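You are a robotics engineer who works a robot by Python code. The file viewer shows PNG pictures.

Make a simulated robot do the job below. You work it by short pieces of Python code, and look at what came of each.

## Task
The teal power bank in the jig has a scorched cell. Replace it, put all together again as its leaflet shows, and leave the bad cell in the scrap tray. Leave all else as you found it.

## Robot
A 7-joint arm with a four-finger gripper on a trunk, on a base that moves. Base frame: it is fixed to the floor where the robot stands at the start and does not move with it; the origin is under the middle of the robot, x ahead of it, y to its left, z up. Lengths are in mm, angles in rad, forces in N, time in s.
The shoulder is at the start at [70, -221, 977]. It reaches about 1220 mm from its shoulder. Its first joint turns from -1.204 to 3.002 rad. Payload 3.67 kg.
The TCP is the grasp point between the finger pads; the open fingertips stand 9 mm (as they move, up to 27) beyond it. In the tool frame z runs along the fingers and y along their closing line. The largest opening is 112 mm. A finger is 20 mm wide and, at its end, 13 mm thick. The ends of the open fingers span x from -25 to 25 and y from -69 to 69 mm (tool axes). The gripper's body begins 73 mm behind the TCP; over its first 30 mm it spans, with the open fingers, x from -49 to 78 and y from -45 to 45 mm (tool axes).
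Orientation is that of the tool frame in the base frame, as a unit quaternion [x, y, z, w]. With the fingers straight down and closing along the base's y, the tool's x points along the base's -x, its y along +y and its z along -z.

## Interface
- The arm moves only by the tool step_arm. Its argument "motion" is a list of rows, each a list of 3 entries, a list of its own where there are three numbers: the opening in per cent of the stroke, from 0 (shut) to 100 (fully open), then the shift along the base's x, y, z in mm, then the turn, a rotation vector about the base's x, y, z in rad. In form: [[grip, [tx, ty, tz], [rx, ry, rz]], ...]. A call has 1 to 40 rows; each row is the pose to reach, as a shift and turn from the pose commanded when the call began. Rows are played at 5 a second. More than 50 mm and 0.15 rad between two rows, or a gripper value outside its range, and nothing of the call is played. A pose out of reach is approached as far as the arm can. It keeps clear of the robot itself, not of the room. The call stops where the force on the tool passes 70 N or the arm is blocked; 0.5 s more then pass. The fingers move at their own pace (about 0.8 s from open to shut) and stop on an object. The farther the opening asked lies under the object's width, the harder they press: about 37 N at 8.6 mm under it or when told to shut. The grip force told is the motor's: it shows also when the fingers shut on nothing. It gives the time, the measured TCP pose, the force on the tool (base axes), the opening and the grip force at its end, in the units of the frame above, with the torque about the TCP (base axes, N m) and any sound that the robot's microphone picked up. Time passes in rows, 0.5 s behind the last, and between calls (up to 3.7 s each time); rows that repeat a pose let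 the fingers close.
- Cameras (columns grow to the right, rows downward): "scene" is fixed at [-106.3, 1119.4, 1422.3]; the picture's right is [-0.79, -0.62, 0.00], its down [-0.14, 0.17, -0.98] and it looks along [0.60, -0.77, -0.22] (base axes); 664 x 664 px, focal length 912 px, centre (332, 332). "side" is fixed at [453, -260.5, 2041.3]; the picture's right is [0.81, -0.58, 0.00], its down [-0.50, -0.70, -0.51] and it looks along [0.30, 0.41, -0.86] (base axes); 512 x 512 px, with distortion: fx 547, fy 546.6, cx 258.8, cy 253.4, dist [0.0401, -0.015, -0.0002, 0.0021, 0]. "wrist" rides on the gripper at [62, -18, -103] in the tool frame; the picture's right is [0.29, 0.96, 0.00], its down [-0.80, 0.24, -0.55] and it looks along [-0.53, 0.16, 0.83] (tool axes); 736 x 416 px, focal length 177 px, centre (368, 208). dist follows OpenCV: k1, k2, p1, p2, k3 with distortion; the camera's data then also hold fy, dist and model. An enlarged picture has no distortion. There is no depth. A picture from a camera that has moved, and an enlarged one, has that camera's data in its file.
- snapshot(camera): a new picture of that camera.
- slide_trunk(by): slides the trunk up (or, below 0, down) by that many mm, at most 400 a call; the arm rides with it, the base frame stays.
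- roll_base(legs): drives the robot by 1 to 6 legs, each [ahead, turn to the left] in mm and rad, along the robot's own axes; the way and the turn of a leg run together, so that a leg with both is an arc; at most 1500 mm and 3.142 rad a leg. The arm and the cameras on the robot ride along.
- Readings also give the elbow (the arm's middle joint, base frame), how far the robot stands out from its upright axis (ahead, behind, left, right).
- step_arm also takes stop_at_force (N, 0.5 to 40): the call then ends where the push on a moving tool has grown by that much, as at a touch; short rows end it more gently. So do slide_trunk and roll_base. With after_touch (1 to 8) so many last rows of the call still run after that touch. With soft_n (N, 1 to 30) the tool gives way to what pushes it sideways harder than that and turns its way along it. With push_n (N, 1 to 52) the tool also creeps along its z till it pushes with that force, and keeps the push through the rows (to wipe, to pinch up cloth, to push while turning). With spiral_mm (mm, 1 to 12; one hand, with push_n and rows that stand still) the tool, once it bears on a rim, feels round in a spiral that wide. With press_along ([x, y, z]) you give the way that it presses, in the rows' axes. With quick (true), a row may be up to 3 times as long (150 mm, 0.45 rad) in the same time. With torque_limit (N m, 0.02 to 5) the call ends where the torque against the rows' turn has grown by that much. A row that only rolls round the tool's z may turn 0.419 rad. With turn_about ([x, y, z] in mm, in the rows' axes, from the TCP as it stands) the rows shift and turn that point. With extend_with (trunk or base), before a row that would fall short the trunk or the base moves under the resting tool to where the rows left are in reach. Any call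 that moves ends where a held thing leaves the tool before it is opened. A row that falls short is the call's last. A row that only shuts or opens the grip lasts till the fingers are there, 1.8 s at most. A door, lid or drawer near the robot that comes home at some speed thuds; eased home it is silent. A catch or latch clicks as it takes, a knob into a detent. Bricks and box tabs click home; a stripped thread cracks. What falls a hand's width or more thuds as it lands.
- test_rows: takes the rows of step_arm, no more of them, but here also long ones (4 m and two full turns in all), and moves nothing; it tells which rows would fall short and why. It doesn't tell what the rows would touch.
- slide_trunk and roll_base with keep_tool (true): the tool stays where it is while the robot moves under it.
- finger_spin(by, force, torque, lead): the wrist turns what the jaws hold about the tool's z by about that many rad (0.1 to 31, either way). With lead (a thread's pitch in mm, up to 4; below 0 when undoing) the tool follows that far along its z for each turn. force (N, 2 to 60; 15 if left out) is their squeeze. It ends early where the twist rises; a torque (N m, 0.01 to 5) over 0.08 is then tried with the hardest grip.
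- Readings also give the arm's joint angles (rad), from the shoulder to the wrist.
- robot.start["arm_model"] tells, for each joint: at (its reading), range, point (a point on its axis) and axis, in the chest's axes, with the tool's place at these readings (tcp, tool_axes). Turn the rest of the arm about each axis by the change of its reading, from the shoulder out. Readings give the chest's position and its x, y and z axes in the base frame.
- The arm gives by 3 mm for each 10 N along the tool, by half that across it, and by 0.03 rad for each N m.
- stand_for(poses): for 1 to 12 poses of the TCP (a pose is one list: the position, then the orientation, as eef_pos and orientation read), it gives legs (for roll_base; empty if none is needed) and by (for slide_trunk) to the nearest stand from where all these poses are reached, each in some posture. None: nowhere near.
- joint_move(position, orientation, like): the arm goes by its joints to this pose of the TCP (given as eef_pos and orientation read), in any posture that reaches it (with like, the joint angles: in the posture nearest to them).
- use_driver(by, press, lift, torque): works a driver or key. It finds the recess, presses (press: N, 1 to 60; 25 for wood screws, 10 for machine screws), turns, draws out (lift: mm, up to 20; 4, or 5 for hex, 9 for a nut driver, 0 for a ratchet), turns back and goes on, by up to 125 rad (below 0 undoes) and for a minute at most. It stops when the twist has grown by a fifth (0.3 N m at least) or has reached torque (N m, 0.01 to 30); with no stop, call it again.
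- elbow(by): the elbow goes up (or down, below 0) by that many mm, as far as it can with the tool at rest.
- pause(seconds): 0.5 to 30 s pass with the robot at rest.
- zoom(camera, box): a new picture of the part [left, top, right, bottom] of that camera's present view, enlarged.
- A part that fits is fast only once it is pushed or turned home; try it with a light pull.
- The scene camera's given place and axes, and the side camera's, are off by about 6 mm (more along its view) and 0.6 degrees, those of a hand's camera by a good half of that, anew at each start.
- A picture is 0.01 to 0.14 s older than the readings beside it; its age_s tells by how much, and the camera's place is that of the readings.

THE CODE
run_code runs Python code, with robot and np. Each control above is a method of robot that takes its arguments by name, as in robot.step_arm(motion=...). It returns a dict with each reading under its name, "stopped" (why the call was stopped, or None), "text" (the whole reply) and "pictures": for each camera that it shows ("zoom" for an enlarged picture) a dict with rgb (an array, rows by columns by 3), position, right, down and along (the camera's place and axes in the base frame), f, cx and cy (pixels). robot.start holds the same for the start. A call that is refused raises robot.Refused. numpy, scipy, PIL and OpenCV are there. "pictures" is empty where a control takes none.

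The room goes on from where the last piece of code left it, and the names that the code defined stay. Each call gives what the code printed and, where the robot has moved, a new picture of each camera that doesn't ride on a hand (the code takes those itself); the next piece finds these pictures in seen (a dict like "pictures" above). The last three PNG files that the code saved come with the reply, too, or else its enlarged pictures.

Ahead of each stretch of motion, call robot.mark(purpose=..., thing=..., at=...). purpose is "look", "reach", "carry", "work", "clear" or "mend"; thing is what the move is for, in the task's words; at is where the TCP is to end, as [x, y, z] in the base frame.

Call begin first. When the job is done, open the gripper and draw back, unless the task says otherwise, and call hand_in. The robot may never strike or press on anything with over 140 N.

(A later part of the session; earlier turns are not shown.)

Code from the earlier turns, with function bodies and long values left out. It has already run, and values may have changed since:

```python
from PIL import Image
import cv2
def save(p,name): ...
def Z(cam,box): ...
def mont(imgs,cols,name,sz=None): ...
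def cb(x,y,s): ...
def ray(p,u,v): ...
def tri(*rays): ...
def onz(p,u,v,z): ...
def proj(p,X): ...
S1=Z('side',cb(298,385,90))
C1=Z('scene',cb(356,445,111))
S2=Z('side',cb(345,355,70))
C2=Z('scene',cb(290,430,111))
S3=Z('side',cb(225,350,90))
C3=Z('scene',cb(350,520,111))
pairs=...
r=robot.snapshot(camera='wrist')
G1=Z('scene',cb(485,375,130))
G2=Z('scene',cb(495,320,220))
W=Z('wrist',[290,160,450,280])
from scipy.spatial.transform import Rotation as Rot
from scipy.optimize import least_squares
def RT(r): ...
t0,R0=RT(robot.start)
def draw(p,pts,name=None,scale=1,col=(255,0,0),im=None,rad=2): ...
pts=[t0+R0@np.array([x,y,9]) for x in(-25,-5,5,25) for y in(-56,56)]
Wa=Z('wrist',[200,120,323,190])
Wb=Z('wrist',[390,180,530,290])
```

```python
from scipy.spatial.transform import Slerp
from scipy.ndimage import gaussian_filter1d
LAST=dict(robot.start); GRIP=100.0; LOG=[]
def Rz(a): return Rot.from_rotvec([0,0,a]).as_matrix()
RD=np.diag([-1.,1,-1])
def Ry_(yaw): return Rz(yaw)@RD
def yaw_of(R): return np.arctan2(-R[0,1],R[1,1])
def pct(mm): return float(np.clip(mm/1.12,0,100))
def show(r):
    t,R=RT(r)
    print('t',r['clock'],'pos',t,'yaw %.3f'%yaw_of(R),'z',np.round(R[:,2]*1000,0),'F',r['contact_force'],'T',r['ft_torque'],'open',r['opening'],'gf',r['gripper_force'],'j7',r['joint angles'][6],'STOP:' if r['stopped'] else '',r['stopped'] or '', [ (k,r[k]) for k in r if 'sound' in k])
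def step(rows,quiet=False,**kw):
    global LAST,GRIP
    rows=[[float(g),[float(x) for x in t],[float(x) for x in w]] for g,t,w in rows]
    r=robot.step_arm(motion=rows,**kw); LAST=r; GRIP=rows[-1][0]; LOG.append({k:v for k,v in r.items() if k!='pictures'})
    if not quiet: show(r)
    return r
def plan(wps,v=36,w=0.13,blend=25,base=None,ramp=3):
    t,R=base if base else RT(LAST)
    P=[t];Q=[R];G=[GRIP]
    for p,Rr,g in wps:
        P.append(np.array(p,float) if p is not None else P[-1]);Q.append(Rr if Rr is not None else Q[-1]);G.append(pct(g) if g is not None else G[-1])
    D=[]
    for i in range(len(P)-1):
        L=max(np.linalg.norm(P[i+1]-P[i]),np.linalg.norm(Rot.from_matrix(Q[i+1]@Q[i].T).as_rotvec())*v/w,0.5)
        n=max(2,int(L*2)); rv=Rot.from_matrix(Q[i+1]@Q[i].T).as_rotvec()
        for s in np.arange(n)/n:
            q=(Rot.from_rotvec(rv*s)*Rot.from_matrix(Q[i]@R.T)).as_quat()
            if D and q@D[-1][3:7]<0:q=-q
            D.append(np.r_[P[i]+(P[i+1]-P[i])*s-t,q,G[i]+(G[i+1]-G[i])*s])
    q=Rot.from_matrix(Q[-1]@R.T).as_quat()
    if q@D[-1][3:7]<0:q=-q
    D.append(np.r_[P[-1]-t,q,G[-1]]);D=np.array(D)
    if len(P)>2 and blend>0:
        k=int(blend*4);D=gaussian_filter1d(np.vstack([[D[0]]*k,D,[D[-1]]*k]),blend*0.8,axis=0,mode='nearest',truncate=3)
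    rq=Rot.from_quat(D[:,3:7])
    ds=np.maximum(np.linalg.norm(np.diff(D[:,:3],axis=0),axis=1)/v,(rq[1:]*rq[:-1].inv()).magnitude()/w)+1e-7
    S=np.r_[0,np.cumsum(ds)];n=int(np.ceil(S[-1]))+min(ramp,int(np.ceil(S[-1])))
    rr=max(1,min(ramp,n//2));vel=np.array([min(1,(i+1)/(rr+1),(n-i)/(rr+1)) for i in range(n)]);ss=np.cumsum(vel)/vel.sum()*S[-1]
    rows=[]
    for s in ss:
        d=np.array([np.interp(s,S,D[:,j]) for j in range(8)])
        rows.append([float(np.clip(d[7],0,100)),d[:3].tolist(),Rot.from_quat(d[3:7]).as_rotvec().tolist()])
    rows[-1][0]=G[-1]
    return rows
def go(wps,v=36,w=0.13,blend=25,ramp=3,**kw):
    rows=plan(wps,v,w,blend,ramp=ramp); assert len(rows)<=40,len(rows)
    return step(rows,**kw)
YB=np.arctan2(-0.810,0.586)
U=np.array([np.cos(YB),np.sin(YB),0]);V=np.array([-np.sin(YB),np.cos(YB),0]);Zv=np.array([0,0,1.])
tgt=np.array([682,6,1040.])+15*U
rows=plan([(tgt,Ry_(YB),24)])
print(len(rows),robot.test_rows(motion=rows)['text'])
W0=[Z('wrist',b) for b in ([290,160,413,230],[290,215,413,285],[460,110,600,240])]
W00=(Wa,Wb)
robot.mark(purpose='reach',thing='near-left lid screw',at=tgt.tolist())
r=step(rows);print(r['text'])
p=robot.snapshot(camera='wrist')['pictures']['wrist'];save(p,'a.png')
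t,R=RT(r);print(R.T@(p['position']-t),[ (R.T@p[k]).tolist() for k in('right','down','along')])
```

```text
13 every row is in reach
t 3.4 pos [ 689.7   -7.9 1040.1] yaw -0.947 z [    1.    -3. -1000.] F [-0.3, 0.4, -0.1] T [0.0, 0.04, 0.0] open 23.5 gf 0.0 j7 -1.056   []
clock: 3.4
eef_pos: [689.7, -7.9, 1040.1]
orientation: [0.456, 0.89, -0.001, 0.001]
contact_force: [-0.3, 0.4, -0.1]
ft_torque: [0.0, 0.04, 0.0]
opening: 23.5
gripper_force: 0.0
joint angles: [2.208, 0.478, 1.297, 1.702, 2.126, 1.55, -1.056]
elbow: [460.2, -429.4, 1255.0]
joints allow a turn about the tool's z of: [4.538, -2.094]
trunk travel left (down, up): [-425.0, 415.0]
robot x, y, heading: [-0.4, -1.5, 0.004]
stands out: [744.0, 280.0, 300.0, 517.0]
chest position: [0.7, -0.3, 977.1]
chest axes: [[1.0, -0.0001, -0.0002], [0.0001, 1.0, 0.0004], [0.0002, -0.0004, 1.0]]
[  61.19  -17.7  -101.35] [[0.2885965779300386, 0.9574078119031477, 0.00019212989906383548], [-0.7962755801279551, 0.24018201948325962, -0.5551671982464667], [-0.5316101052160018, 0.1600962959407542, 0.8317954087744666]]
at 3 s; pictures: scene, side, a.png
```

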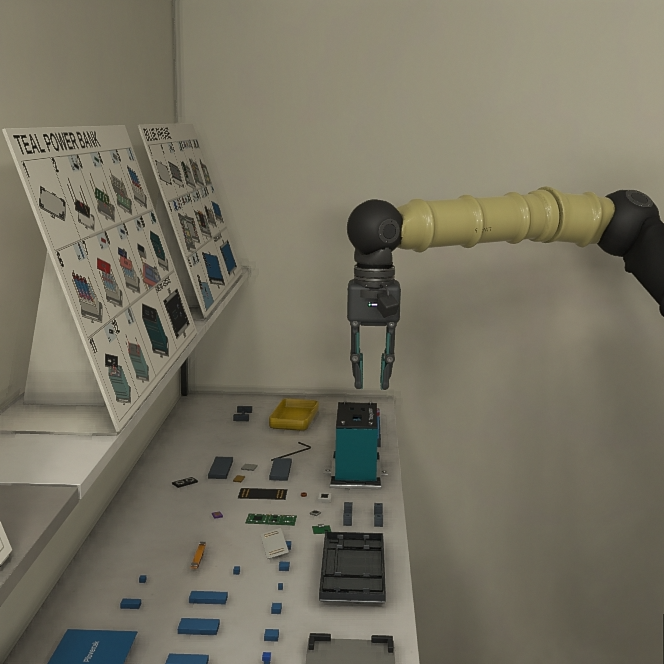

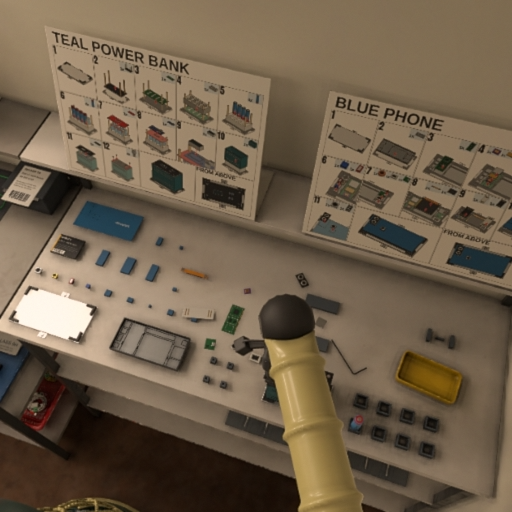

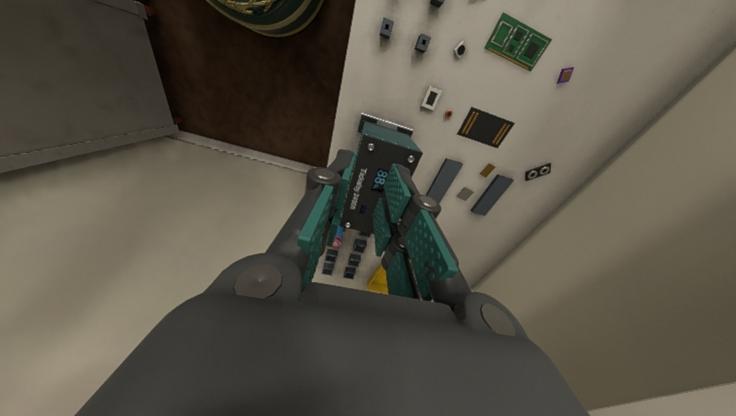

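```python
W1a=Z('wrist',[315,110,438,180]);W1b=Z('wrist',[315,175,438,245]);W1c=Z('wrist',[365,0,488,70])
mont([W1a,W1b,W1c],1,'a.png',1104)
G3=Z('scene',cb(365,385,111)); draw(G3,[t+R@np.array([x,y,27]) for x in(-25,-5,5,25) for y in(-11.75,11.75)],'b.png',2)
mont(W0,1,'c.png',1104)
```

```text
at 3 s; pictures: a.png, b.png, c.png
```

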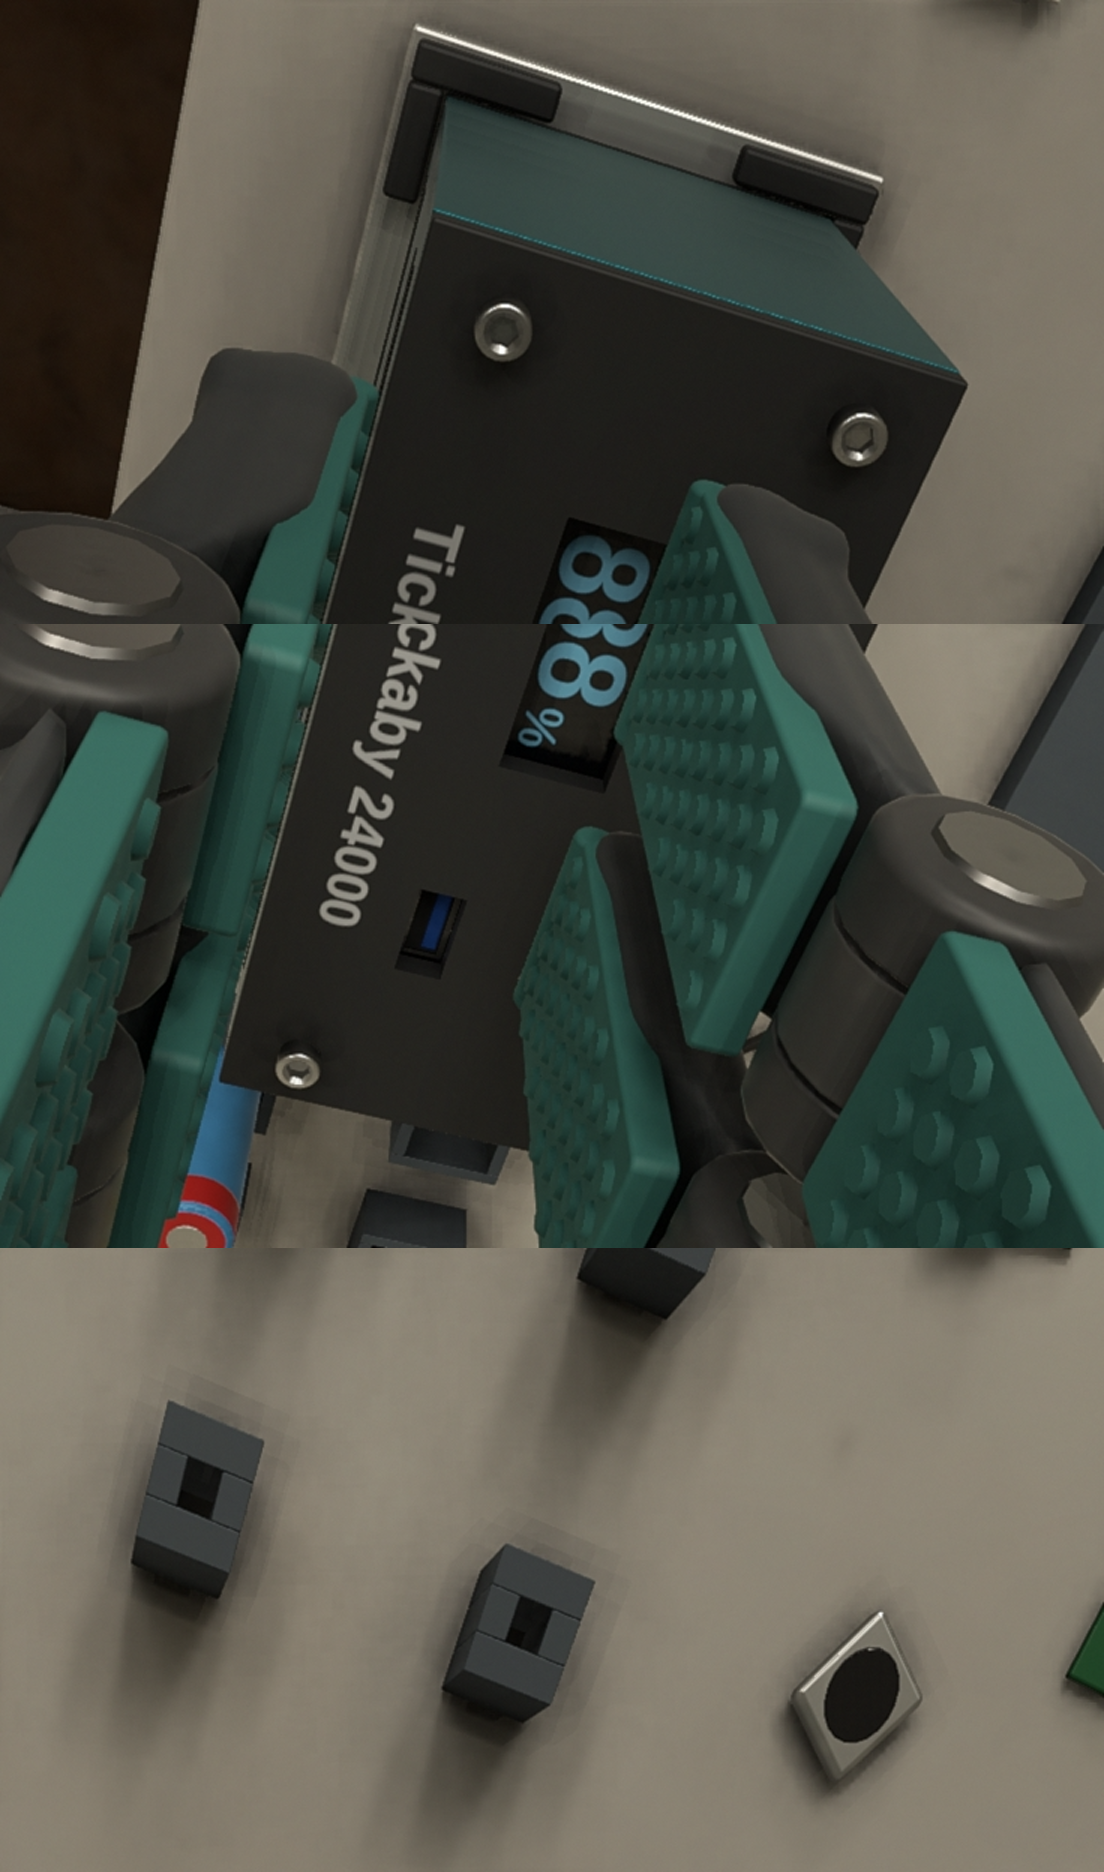

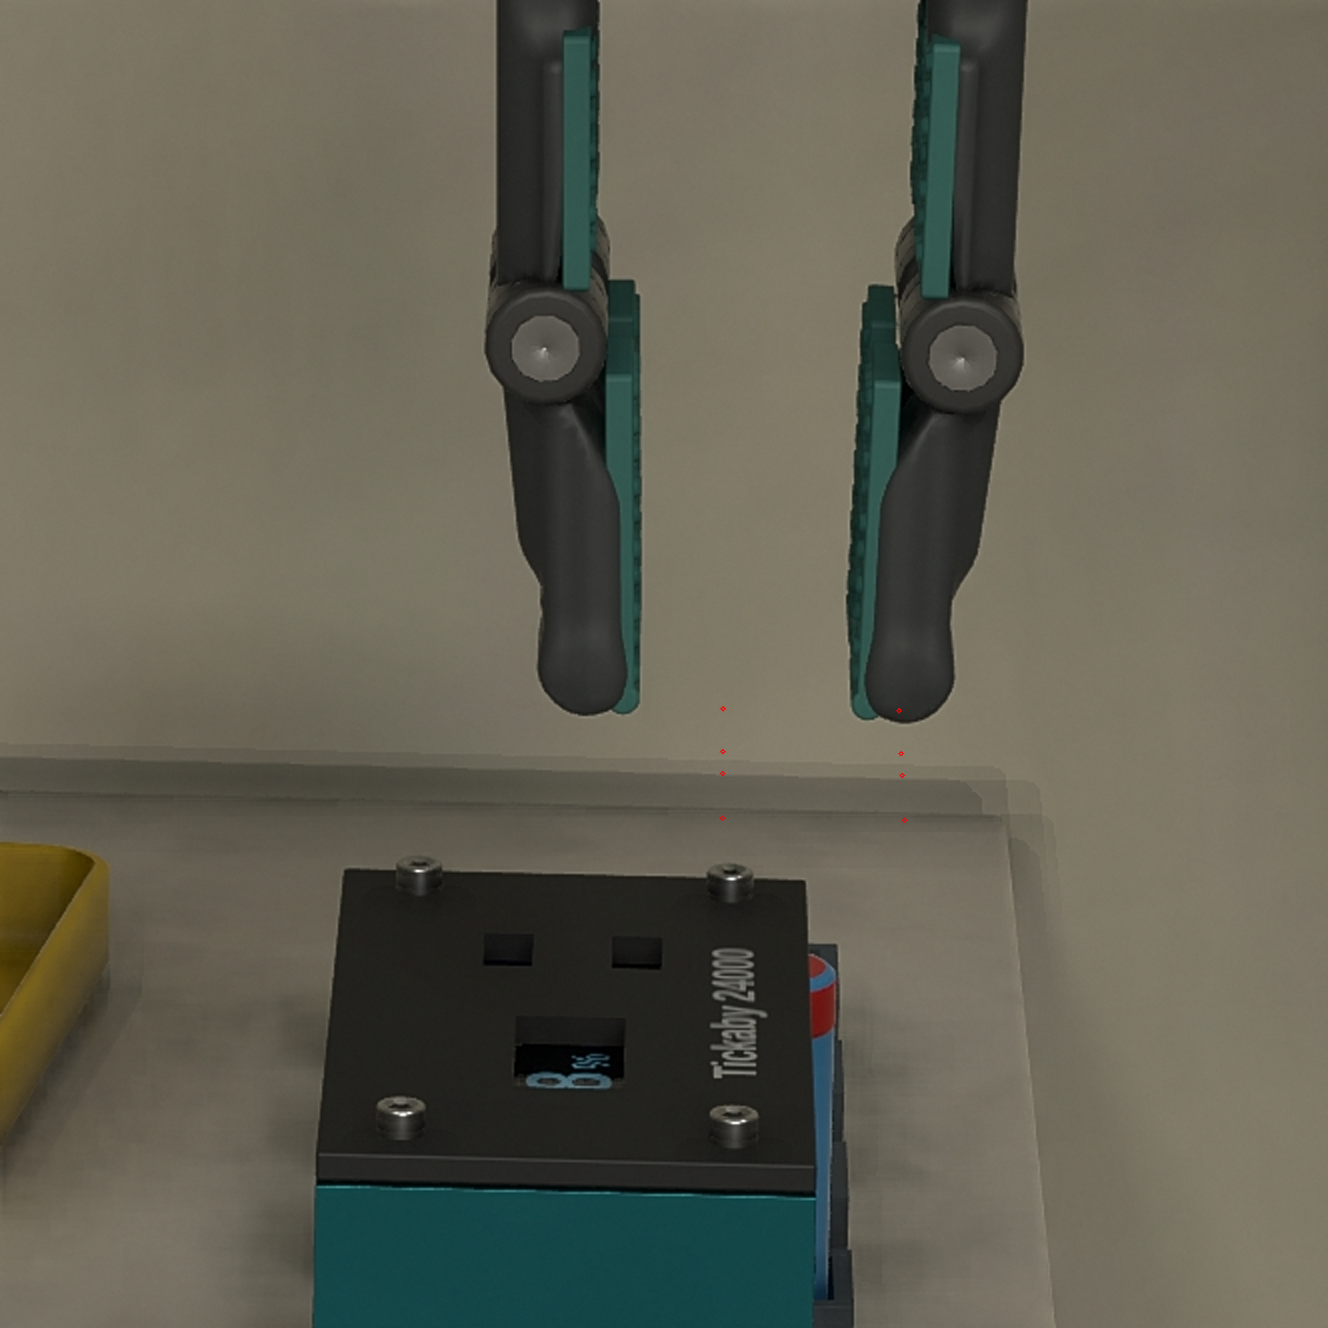

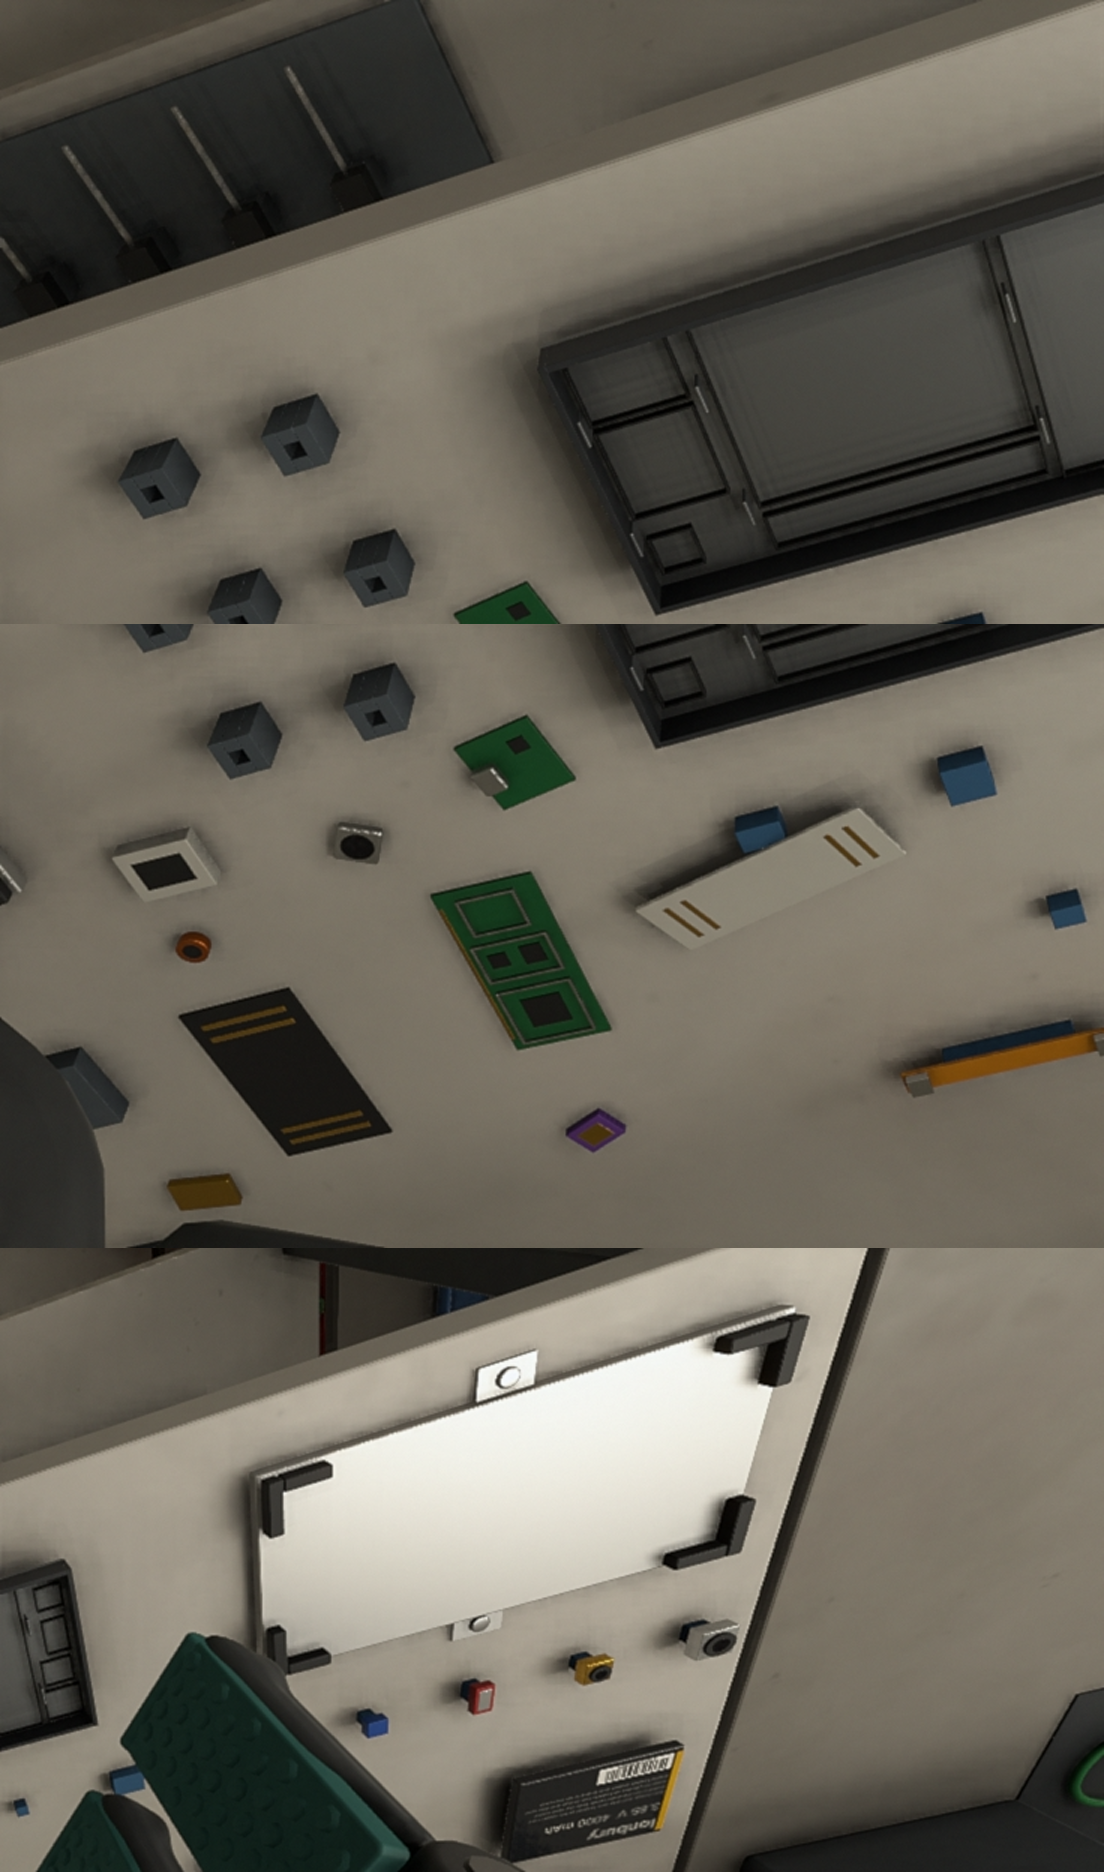

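```python
AM=robot.start['arm_model']
def fk(q,r):
    T=np.eye(4)
    for a,p_,q0,qi in zip(AM['axis'],AM['point'],AM['at'],q):
        a=np.array(a)/np.linalg.norm(a);Rr=Rot.from_rotvec(a*(qi-q0)).as_matrix();M=np.eye(4);M[:3,:3]=Rr;M[:3,3]=np.array(p_)-Rr@np.array(p_);T=T@M
    C=np.array(r['chest axes']).T
    return C@(T[:3,:3]@np.array(AM['tcp'])+T[:3,3])+np.array(r['chest position']),C@T[:3,:3]@np.array(AM['tool_axes']).T
def camR(p): 
    M=np.array([p['right'],p['down'],p['along']],float).T;u,s,vt=np.linalg.svd(M);return u@vt
for rr,p in((robot.start,W0[0]),(LAST,W1a)):
    tf,Rf=fk(rr['joint angles'],rr);t,R=RT(rr)
    print(t,tf,Rf.T@(p['position']-tf),Rot.from_matrix(Rf.T@camR(p)).as_rotvec()*1000,Rot.from_matrix(R.T@camR(p)).as_rotvec()*1000)
ST={0:RT(robot.start),1:RT(LAST)}
OBS=[]
def ob(cam,p,s,d,st=None,oy=0,ox=0,sig=1.0):
    for n,(u,v) in d.items():
        OBS.append(dict(cam=cam,st=st,n=n,xy=np.array([((u-ox)/s-p['cx'])/p['f'],((v-oy)/s-p['cy'])/p['f']]),f=p['f']/sig,pos=np.array(p['position']),R=camR(p)))
ob('side',S1,1,dict(sFL=(147,117),sNL=(110,229),sFR=(429,207),sNR=(397,322),lidFL=(132,88),lidNL=(78,257),lidFR=(459,190),lidNR=(414,363),bolt=(217,418)))
ob('scene',C1,1,dict(bolt=(501,489)))
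ob('scene',G3,2,dict(sFL=(401,1107),sNL=(734,1114),sFR=(419,864),sNR=(730,872),lidFL=(318,1153),lidNL=(814,1164),lidFR=(344,869),lidNR=(806,881)))
ob('wrist',W1a,1.5,dict(sNL=(503,331),sFL=(860,438),lidFL=(966,386),lidNL=(434,220)),1)
ob('wrist',W1b,1.5,dict(sNR=(297,1070),lidNR=(220,1081)),1,624)
ob('wrist',W1c,1.5,dict(hNR=(201,1486),hFR=(528,1627),btn=(862,1695)),1,1248)
ob('wrist',W0[0],1.5,dict(hNL=(295,449),hNR=(153,494),hFL=(374,584)),0)
ob('wrist',W0[1],1.5,dict(hFR=(239,757),btn=(357,846),wsq=(165,872),org=(192,950),chip=(518,744),big=(546,1009)),0,624)
ob('side',S3,1,dict(btn=(1331,745),wsq=(1452,811),org=(1501,745),chip=(1180,746),big=(1343,551),hFL=(1214,822),hFR=(1309,853),hNL=(1173,928),hNR=(1269,959)),None,512,1024)
ob('scene',C3,1,dict(btn=(789,948),wsq=(845,851),org=(719,838),chip=(854,1057),hFL=(982,967),hFR=(985,899),hNL=(1167,972),hNR=(1166,904)),None,664,664)
ob('side',S2,1,dict(ktip=(160,145),kshort=(413,348)));ob('scene',C2,1,dict(ktip=(886,512),kshort=(1048,407)),None,0,664)
# tool points: (kind,x,side)
ob('scene',G1,2,{('tip',-25,-1):(630,860),('tip',-5,-1):(775,890),('tip',5,-1):(842,905),('tip',25,-1):(992,937)},0,sig=3)
ob('scene',G1,2,{('pin',0,1):(510,779),('pin',0,-1):(1065,537)},0)
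ob('wrist',Wa,1.5,{('tip',25,-1):(756,195),('tip',5,-1):(747,470),('tip',-5,-1):(743,585)},0,sig=5)
ob('wrist',Wb,1.5,{('tip',25,1):(522,682),('tip',5,1):(439,810),('tip',-5,1):(403,868),('tip',-25,1):(337,970)},0,624,sig=4)
ob('wrist',Wb,1.5,{('pin',0,1):(907,985)},0,624,sig=3)
ob('wrist',W1a,1.5,{('tip',25,-1):(377,388),('tip',25,1):(692,482),('pin',0,-1):(93,562)},1,sig=4)
ob('wrist',W1b,1.5,{('tip',5,1):(614,735),('tip',-5,1):(576,830),('tip',-25,1):(513,997),('pin',0,1):(1012,850)},1,624,sig=4)
ob('scene',G3,2,{('tip',25,-1):(855,718),('tip',25,1):(637,712)},1,sig=3)
ob('scene',G3,2,{('pin',0,-1):(963,357),('pin',0,1):(545,348)},1)
OPEN={0:112.1,1:23.5}
WC={0:(np.array(W0[0]['position']),camR(W0[0])),1:(np.array(W1a['position']),camR(W1a))}
CT=np.array([61.0,-18.5,-101.5]);RC=ST[1][1].T@WC[1][1]
PTS={}
def ba(verbose=True,sigst=0.3):
    global CAL,PTS
    names=sorted({o['n'] for o in OBS if isinstance(o['n'],str)});sts=sorted(ST)
    for n in names:
        if n not in PTS:
            rs=[(o['pos'],(lambda d:d/np.linalg.norm(d))(o['R']@np.r_[o['xy'],1])) for o in OBS if o['n']==n]
            PTS[n]=tri(*rs)[0]
    x0=np.r_[np.zeros(18),np.zeros(3),[2,28,11,-44],np.zeros(6*len(sts)),[9 if OPEN[s]>100 else 26 for s in sts],np.concatenate([PTS[n] for n in names])]
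    def un(x):
        c={'scene':x[0:6],'side':x[6:12],'wrist':x[12:18]};dt=x[18:21];g=x[21:25];k=25
        ds={s:x[k+6*i:k+6*i+6] for i,s in enumerate(sts)};k+=6*len(sts)
        zt={s:x[k+i] for i,s in enumerate(sts)};k+=len(sts)
        return c,dt,g,ds,zt,{n:x[k+3*i:k+3*i+3] for i,n in enumerate(names)}
    def res(x):
        c,dt,g,ds,zt,P=un(x);out=[]
        cr={k:Rot.from_rotvec(c[k][3:]/1000).as_matrix() for k in c};sr={s:Rot.from_rotvec(ds[s][3:]/1000).as_matrix() for s in sts}
        TP={}
        for s in sts:
            Rt=WC[s][1]@RC.T;TP[s]=(WC[s][0]-Rt@(CT+dt)+ds[s][:3],sr[s]@Rt)
        for o in OBS:
            s=o['st']
            if o['cam']=='wrist':
                tt,Rt=TP[s];pos=tt+Rt@(CT+c['wrist'][:3]);Rc=Rt@RC@cr['wrist']
            else: pos=o['pos']+o['R']@c[o['cam']][:3];Rc=o['R']@cr[o['cam']]
            if isinstance(o['n'],str):X=P[o['n']]
            else:
                k,xx,sd=o['n'];L=np.array([xx*1.,sd*(OPEN[s]/2+g[0]),zt[s]]) if k=='tip' else np.array([g[1],sd*(OPEN[s]/2+g[2]),zt[s]+g[3]])
                X=TP[s][0]+TP[s][1]@L
            d=Rc.T@(X-pos);out+=list((d[:2]/d[2]-o['xy'])*o['f'])
        for k,sp,sa in(('scene',6,10),('side',6,10),('wrist',3,6)):out+=list(c[k][:3]/sp)+list(c[k][3:]/sa)
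        for s in sts:
            out+=list(ds[s][:3]/sigst)+list(ds[s][3:]/1.0)+list((WC[s][0]-WC[s][1]@RC.T@(CT+dt)-ST[s][0])/0.7)
        out+=[(zt[0]-8.7)/0.5]
        return np.array(out)
    s=least_squares(res,x0,loss='soft_l1',f_scale=2);c,dt,g,ds,zt,P=un(s.x);PTS.update(P)
    CAL=dict(c=c,dt=dt,g=g,zt=zt,ds=ds)
    if verbose:
        print(c,'dt',dt,'g',g,zt,ds);e=s.fun[:2*len(OBS)].reshape(-1,2);print('rms',np.sqrt((e**2).mean()))
        for o,ee in zip(OBS,e):
            if np.abs(ee).max()>2.5:print(o['cam'],o['st'],o['n'],ee)
        for n in names:print(n,P[n],'uv',P[n]@U,P[n]@V)
ba()
```

```text
[ 407.8  168.2 1085.5] [ 407.7   168.1  1085.89] [  60.52  -19.37 -101.29] [-504.46 -374.98 1237.2 ] [-505.48 -376.49 1238.74]
[ 689.7   -7.9 1040.1] [ 690.43   -7.33 1040.2 ] [  61.02  -18.61 -101.33] [-504.22 -374.72 1238.62] [-505.21 -375.62 1238.74]
{'scene': array([ -6.53,   4.9 ,  -7.86,  -5.4 ,   9.01, -13.13]), 'side': array([ 1.28, -3.42,  1.8 ,  0.71, -0.3 ,  1.11]), 'wrist': array([ 2.84,  1.73,  0.34,  0.35, -2.34,  4.19])} dt [ 0.32 -0.23  0.03] g [  1.6   26.85  14.85 -49.05] {0: np.float64(8.67254500772007), 1: np.float64(25.742595293102216)} {0: array([-0.02,  0.13, -0.13,  0.99,  0.25,  0.93]), 1: array([ 0.01, -0.16,  0.13, -0.3 , -0.  , -0.23])}
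rms 0.6333326996709988
side None lidNL [ 0.02 -2.76]
scene 0 ('pin', 0, -1) [ 4.73 -0.93]
big [730.61 216.03 854.16] uv 253.21854499920516 718.5683374898687
bolt [690.49 -49.99 855.73] uv 445.2306348547716 530.1368221657053
btn [677.61 147.99 855.22] uv 277.2813448324859 635.7476762385849
chip [628.62 183.8  853.75] uv 219.54768029900725 617.0458432463045
hFL [620.33 144.72 865.59] uv 246.35148841146614 587.4222983697689
hFR [643.55 112.43 865.78] uv 286.12590512431535 587.3060323772766
hNL [584.02 118.48 865.52] uv 246.33206344644282 542.6188612256709
hNR [606.98  86.38 865.97] uv 285.7961145871969 542.4077464011099
kshort [889.78 -67.58 854.48] uv 576.3009240411418 681.2923675351368
ktip [869.38  28.87 854.3 ] uv 486.1944478391147 721.3015934916585
lidFL [719.33  45.9  953.48] uv 384.44425656709996 609.7134767842639
lidFR [791.21 -53.61 953.99] uv 507.19886908165853 609.6147175002505
lidNL [666.41   7.6  953.49] uv 384.4585609737145 544.3769469501526
lidNR [738.47 -92.19 953.71] uv 507.54488346945527 544.280524982656
org [733.23 107.63 855.94] uv 342.5761723699491 657.1530682697934
sFL [715.7   32.85 957.22] uv 392.89111145676316 599.1146282173055
sFR [777.36 -52.86 957.73] uv 498.4762050063714 598.8329098385371
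sNL [680.     7.08 957.46] uv 392.84749476568163 555.08951484621
sNR [741.76 -78.5  957.86] uv 498.38452304430666 554.9673296027366
wsq [700.66  96.33 857.58] uv 332.64047038012944 624.1397540112141
at 3 s; pictures: none, as the robot has not moved
```

```python
print(LAST['pictures'].keys())
def wpic(): return robot.snapshot(camera='wrist')['pictures']['wrist']
def tcp_from(p):
    Rt=camR(p)@RC.T;return np.array(p['position'])-Rt@(CT+CAL['dt']),Rt
def fix(p,cam):
    q=dict(p);c=CAL['c'][cam];dR=Rot.from_rotvec(c[3:]/1000).as_matrix()
    if cam=='wrist':
        tt,Rt=tcp_from(p);pos=tt+Rt@(CT+c[:3]);Rc=Rt@RC@dR;q['t']=tt;q['R']=Rt
    else: pos=p['position']+camR(p)@c[:3];Rc=camR(p)@dR
    q['raw']=p;q['position']=pos;q['right'],q['down'],q['along']=Rc.T;return q
def ZF(cam,box): return fix(Z(cam,box),cam)
def ZX(cam,X,s=None):
    # enlarged picture about a point in the room
    p=fix(robot.snapshot(camera=cam)['pictures'][cam],cam);u,v=proj(p,X)
    if cam=='wrist':
        s=s or 123;h=s*416/736;u=np.clip(u,s/2,736-s/2);v=np.clip(v,h/2,416-h/2);return ZF(cam,[u-s/2,v-h/2,u+s/2,v+h/2])
    N=664 if cam=='scene' else 512;s=s or N/6;u=np.clip(u,s/2,N-s/2);v=np.clip(v,s/2,N-s/2);return ZF(cam,cb(u,v,s))
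def pose(): return tcp_from(wpic())
def plan(wps,v=36,w=0.13,blend=25,base=None,ramp=3,_p=plan): return _p(wps,v,w,blend,base or pose(),ramp)
def circ(c,r,n=24,R=np.eye(3)): return [np.array(c)+R@np.array([r*np.cos(a),r*np.sin(a),0]) for a in np.arange(n)*2*np.pi/n]
X0=11.0
s=PTS['sNL'];R=Ry_(YB);tgt=np.r_[s[:2],982.5]-R@np.array([X0,0,0])
robot.mark(purpose='reach',thing='near-left lid screw',at=[tgt[0],tgt[1],980.0])
r=go([(tgt+[0,0,15],R,17),(tgt,R,17)],v=20,blend=8)
t,R=pose();print(tgt,t,t-r['eef_pos'],t-fk(r['joint angles'],r)[0],R[:,2]*1000)
W2=ZX('wrist',s);draw(W2,circ(s,3.5),'a.png',1.5,rad=1)
G4=ZX('scene',s);draw(G4,circ(s,3.5,8)+[t+R@[25,y,25.7] for y in(-10.1,10.1)],'b.png',2,rad=1)
```

```text
dict_keys([])
t 5.2 pos [688.3   0.  982.6] yaw -0.947 z [    1.    -3. -1000.] F [0.1, 0.6, -0.9] T [0.04, 0.0, 0.0] open 17.7 gf 0.1 j7 -1.021   []
[686.45  -1.83 982.5 ] [689.02  -0.5  984.11] [ 0.72 -0.5   1.51] [ 1.39 -0.15  1.68] [    0.85    -0.83 -1000.  ]
at 5 s; pictures: scene, side, a.png, b.png
```

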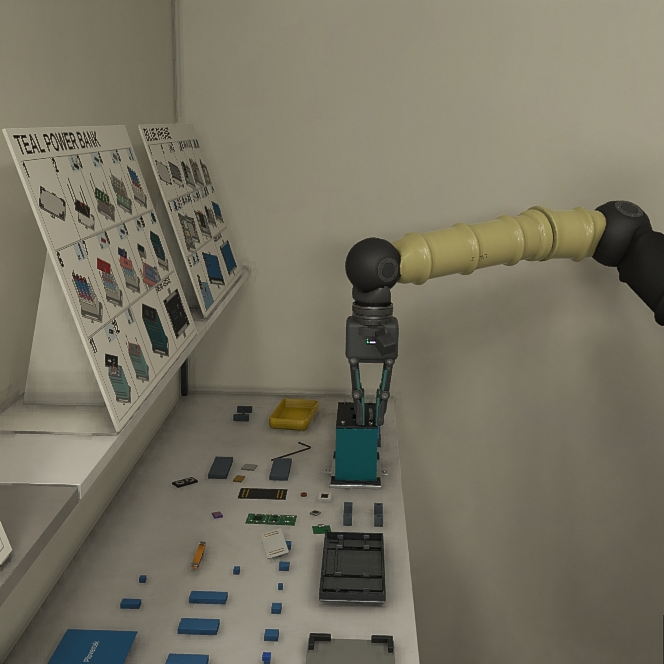

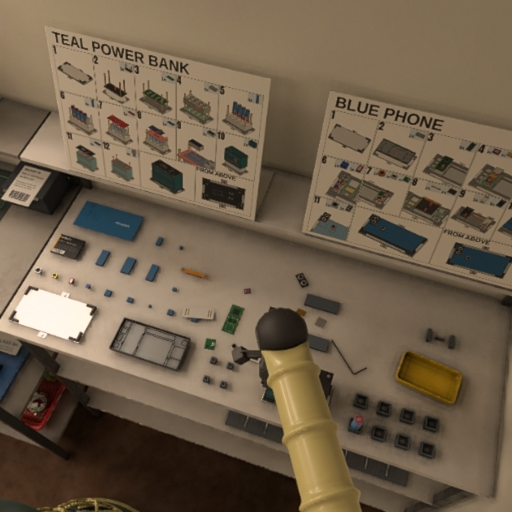

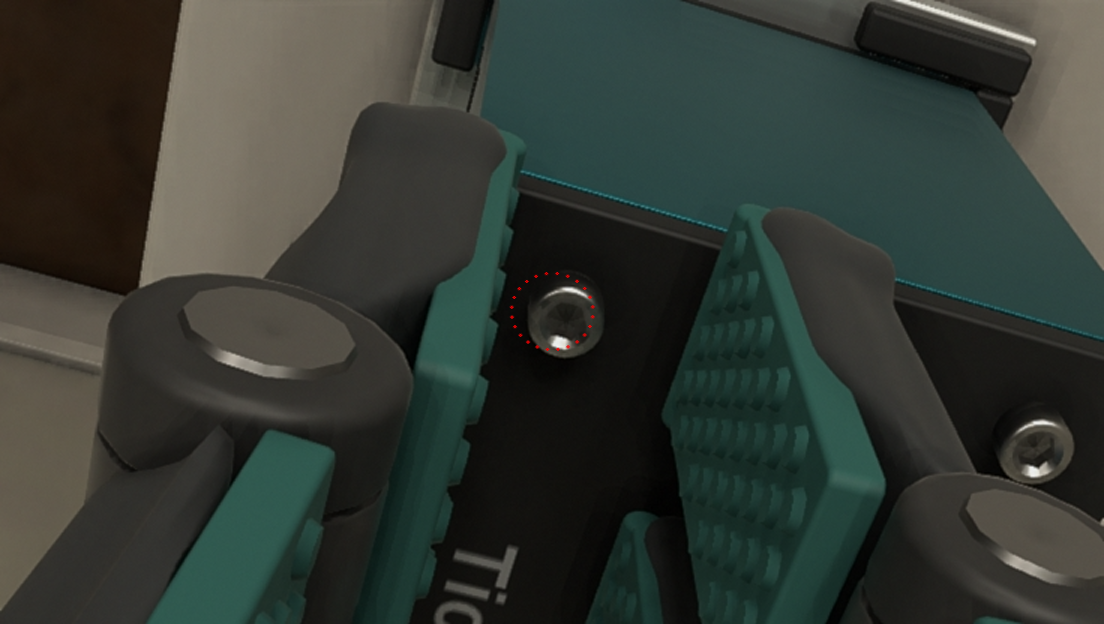

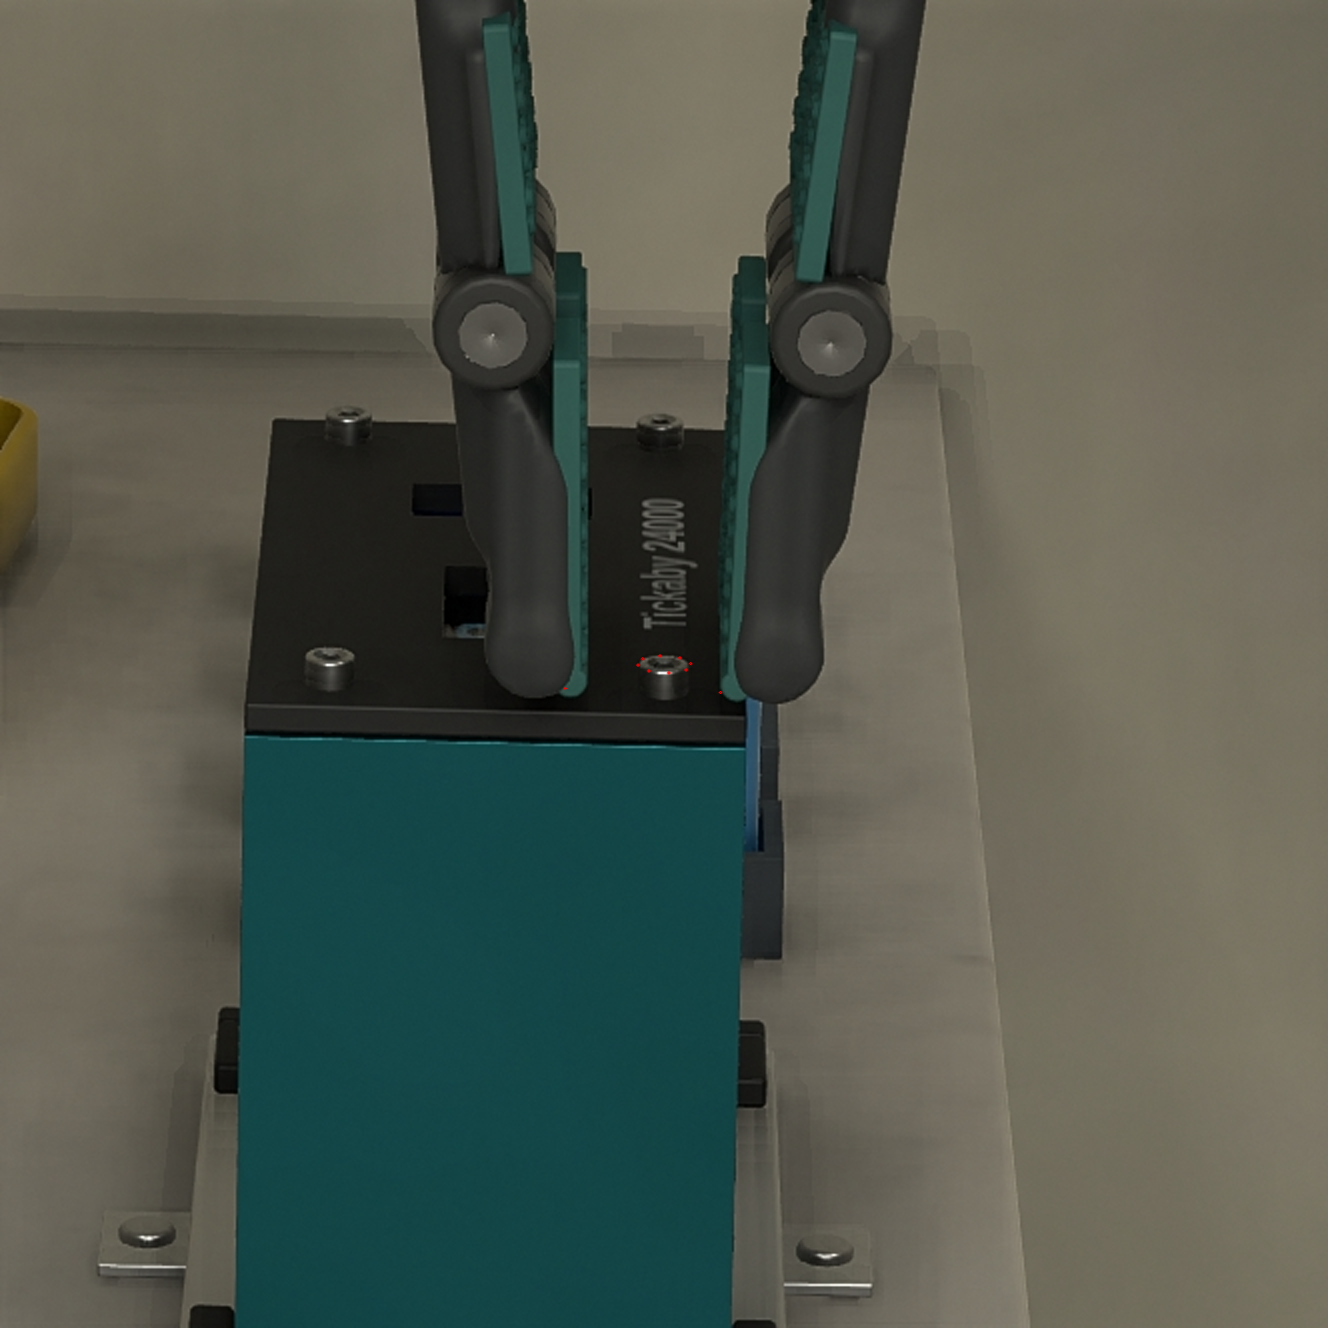

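```python
for i in range(3):
    q=robot.snapshot(camera='wrist');p=q['pictures']['wrist'];print(p['position'],p['age_s'],q['text'],q['taken'])
print(LAST['text'])
a=Z('wrist',[315,110,438,180]);b=Z('wrist',[315,110,438,180]);print(np.abs(a['rgb'].astype(int)-b['rgb']).mean(),a['age_s'],b['age_s'])
W2a=ZF('wrist',[315,110,438,180]);W2b=ZF('wrist',[315,175,438,245]);W2c=ZF('wrist',[390,20,513,90])
mont([W2a,W2b,W2c],1,'a.png',1104)
```

```text
[ 637.9   38.4 1085.5] 0.141 taken 
[ 637.9   38.4 1085.5] 0.141 taken 
[ 637.9   38.4 1085.5] 0.141 taken 
clock: 5.2
eef_pos: [688.3, 0.0, 982.6]
orientation: [0.456, 0.89, -0.001, 0.001]
contact_force: [0.1, 0.6, -0.9]
ft_torque: [0.04, 0.0, 0.0]
opening: 17.7
gripper_force: 0.1
joint angles: [2.161, 0.478, 1.265, 1.761, 2.077, 1.475, -1.021]
elbow: [475.2, -432.0, 1232.8]
joints allow a turn about the tool's z of: [4.538, -2.094]
trunk travel left (down, up): [-425.0, 415.0]
robot x, y, heading: [-0.4, -1.5, 0.004]
stands out: [742.0, 280.0, 300.0, 516.0]
chest position: [0.7, -0.1, 977.1]
chest axes: [[1.0, 0.0, -0.0002], [0.0, 1.0, 0.0002], [0.0002, -0.0002, 1.0]]
1.2529166231187292 0.141 0.141
at 5 s; pictures: a.png
```

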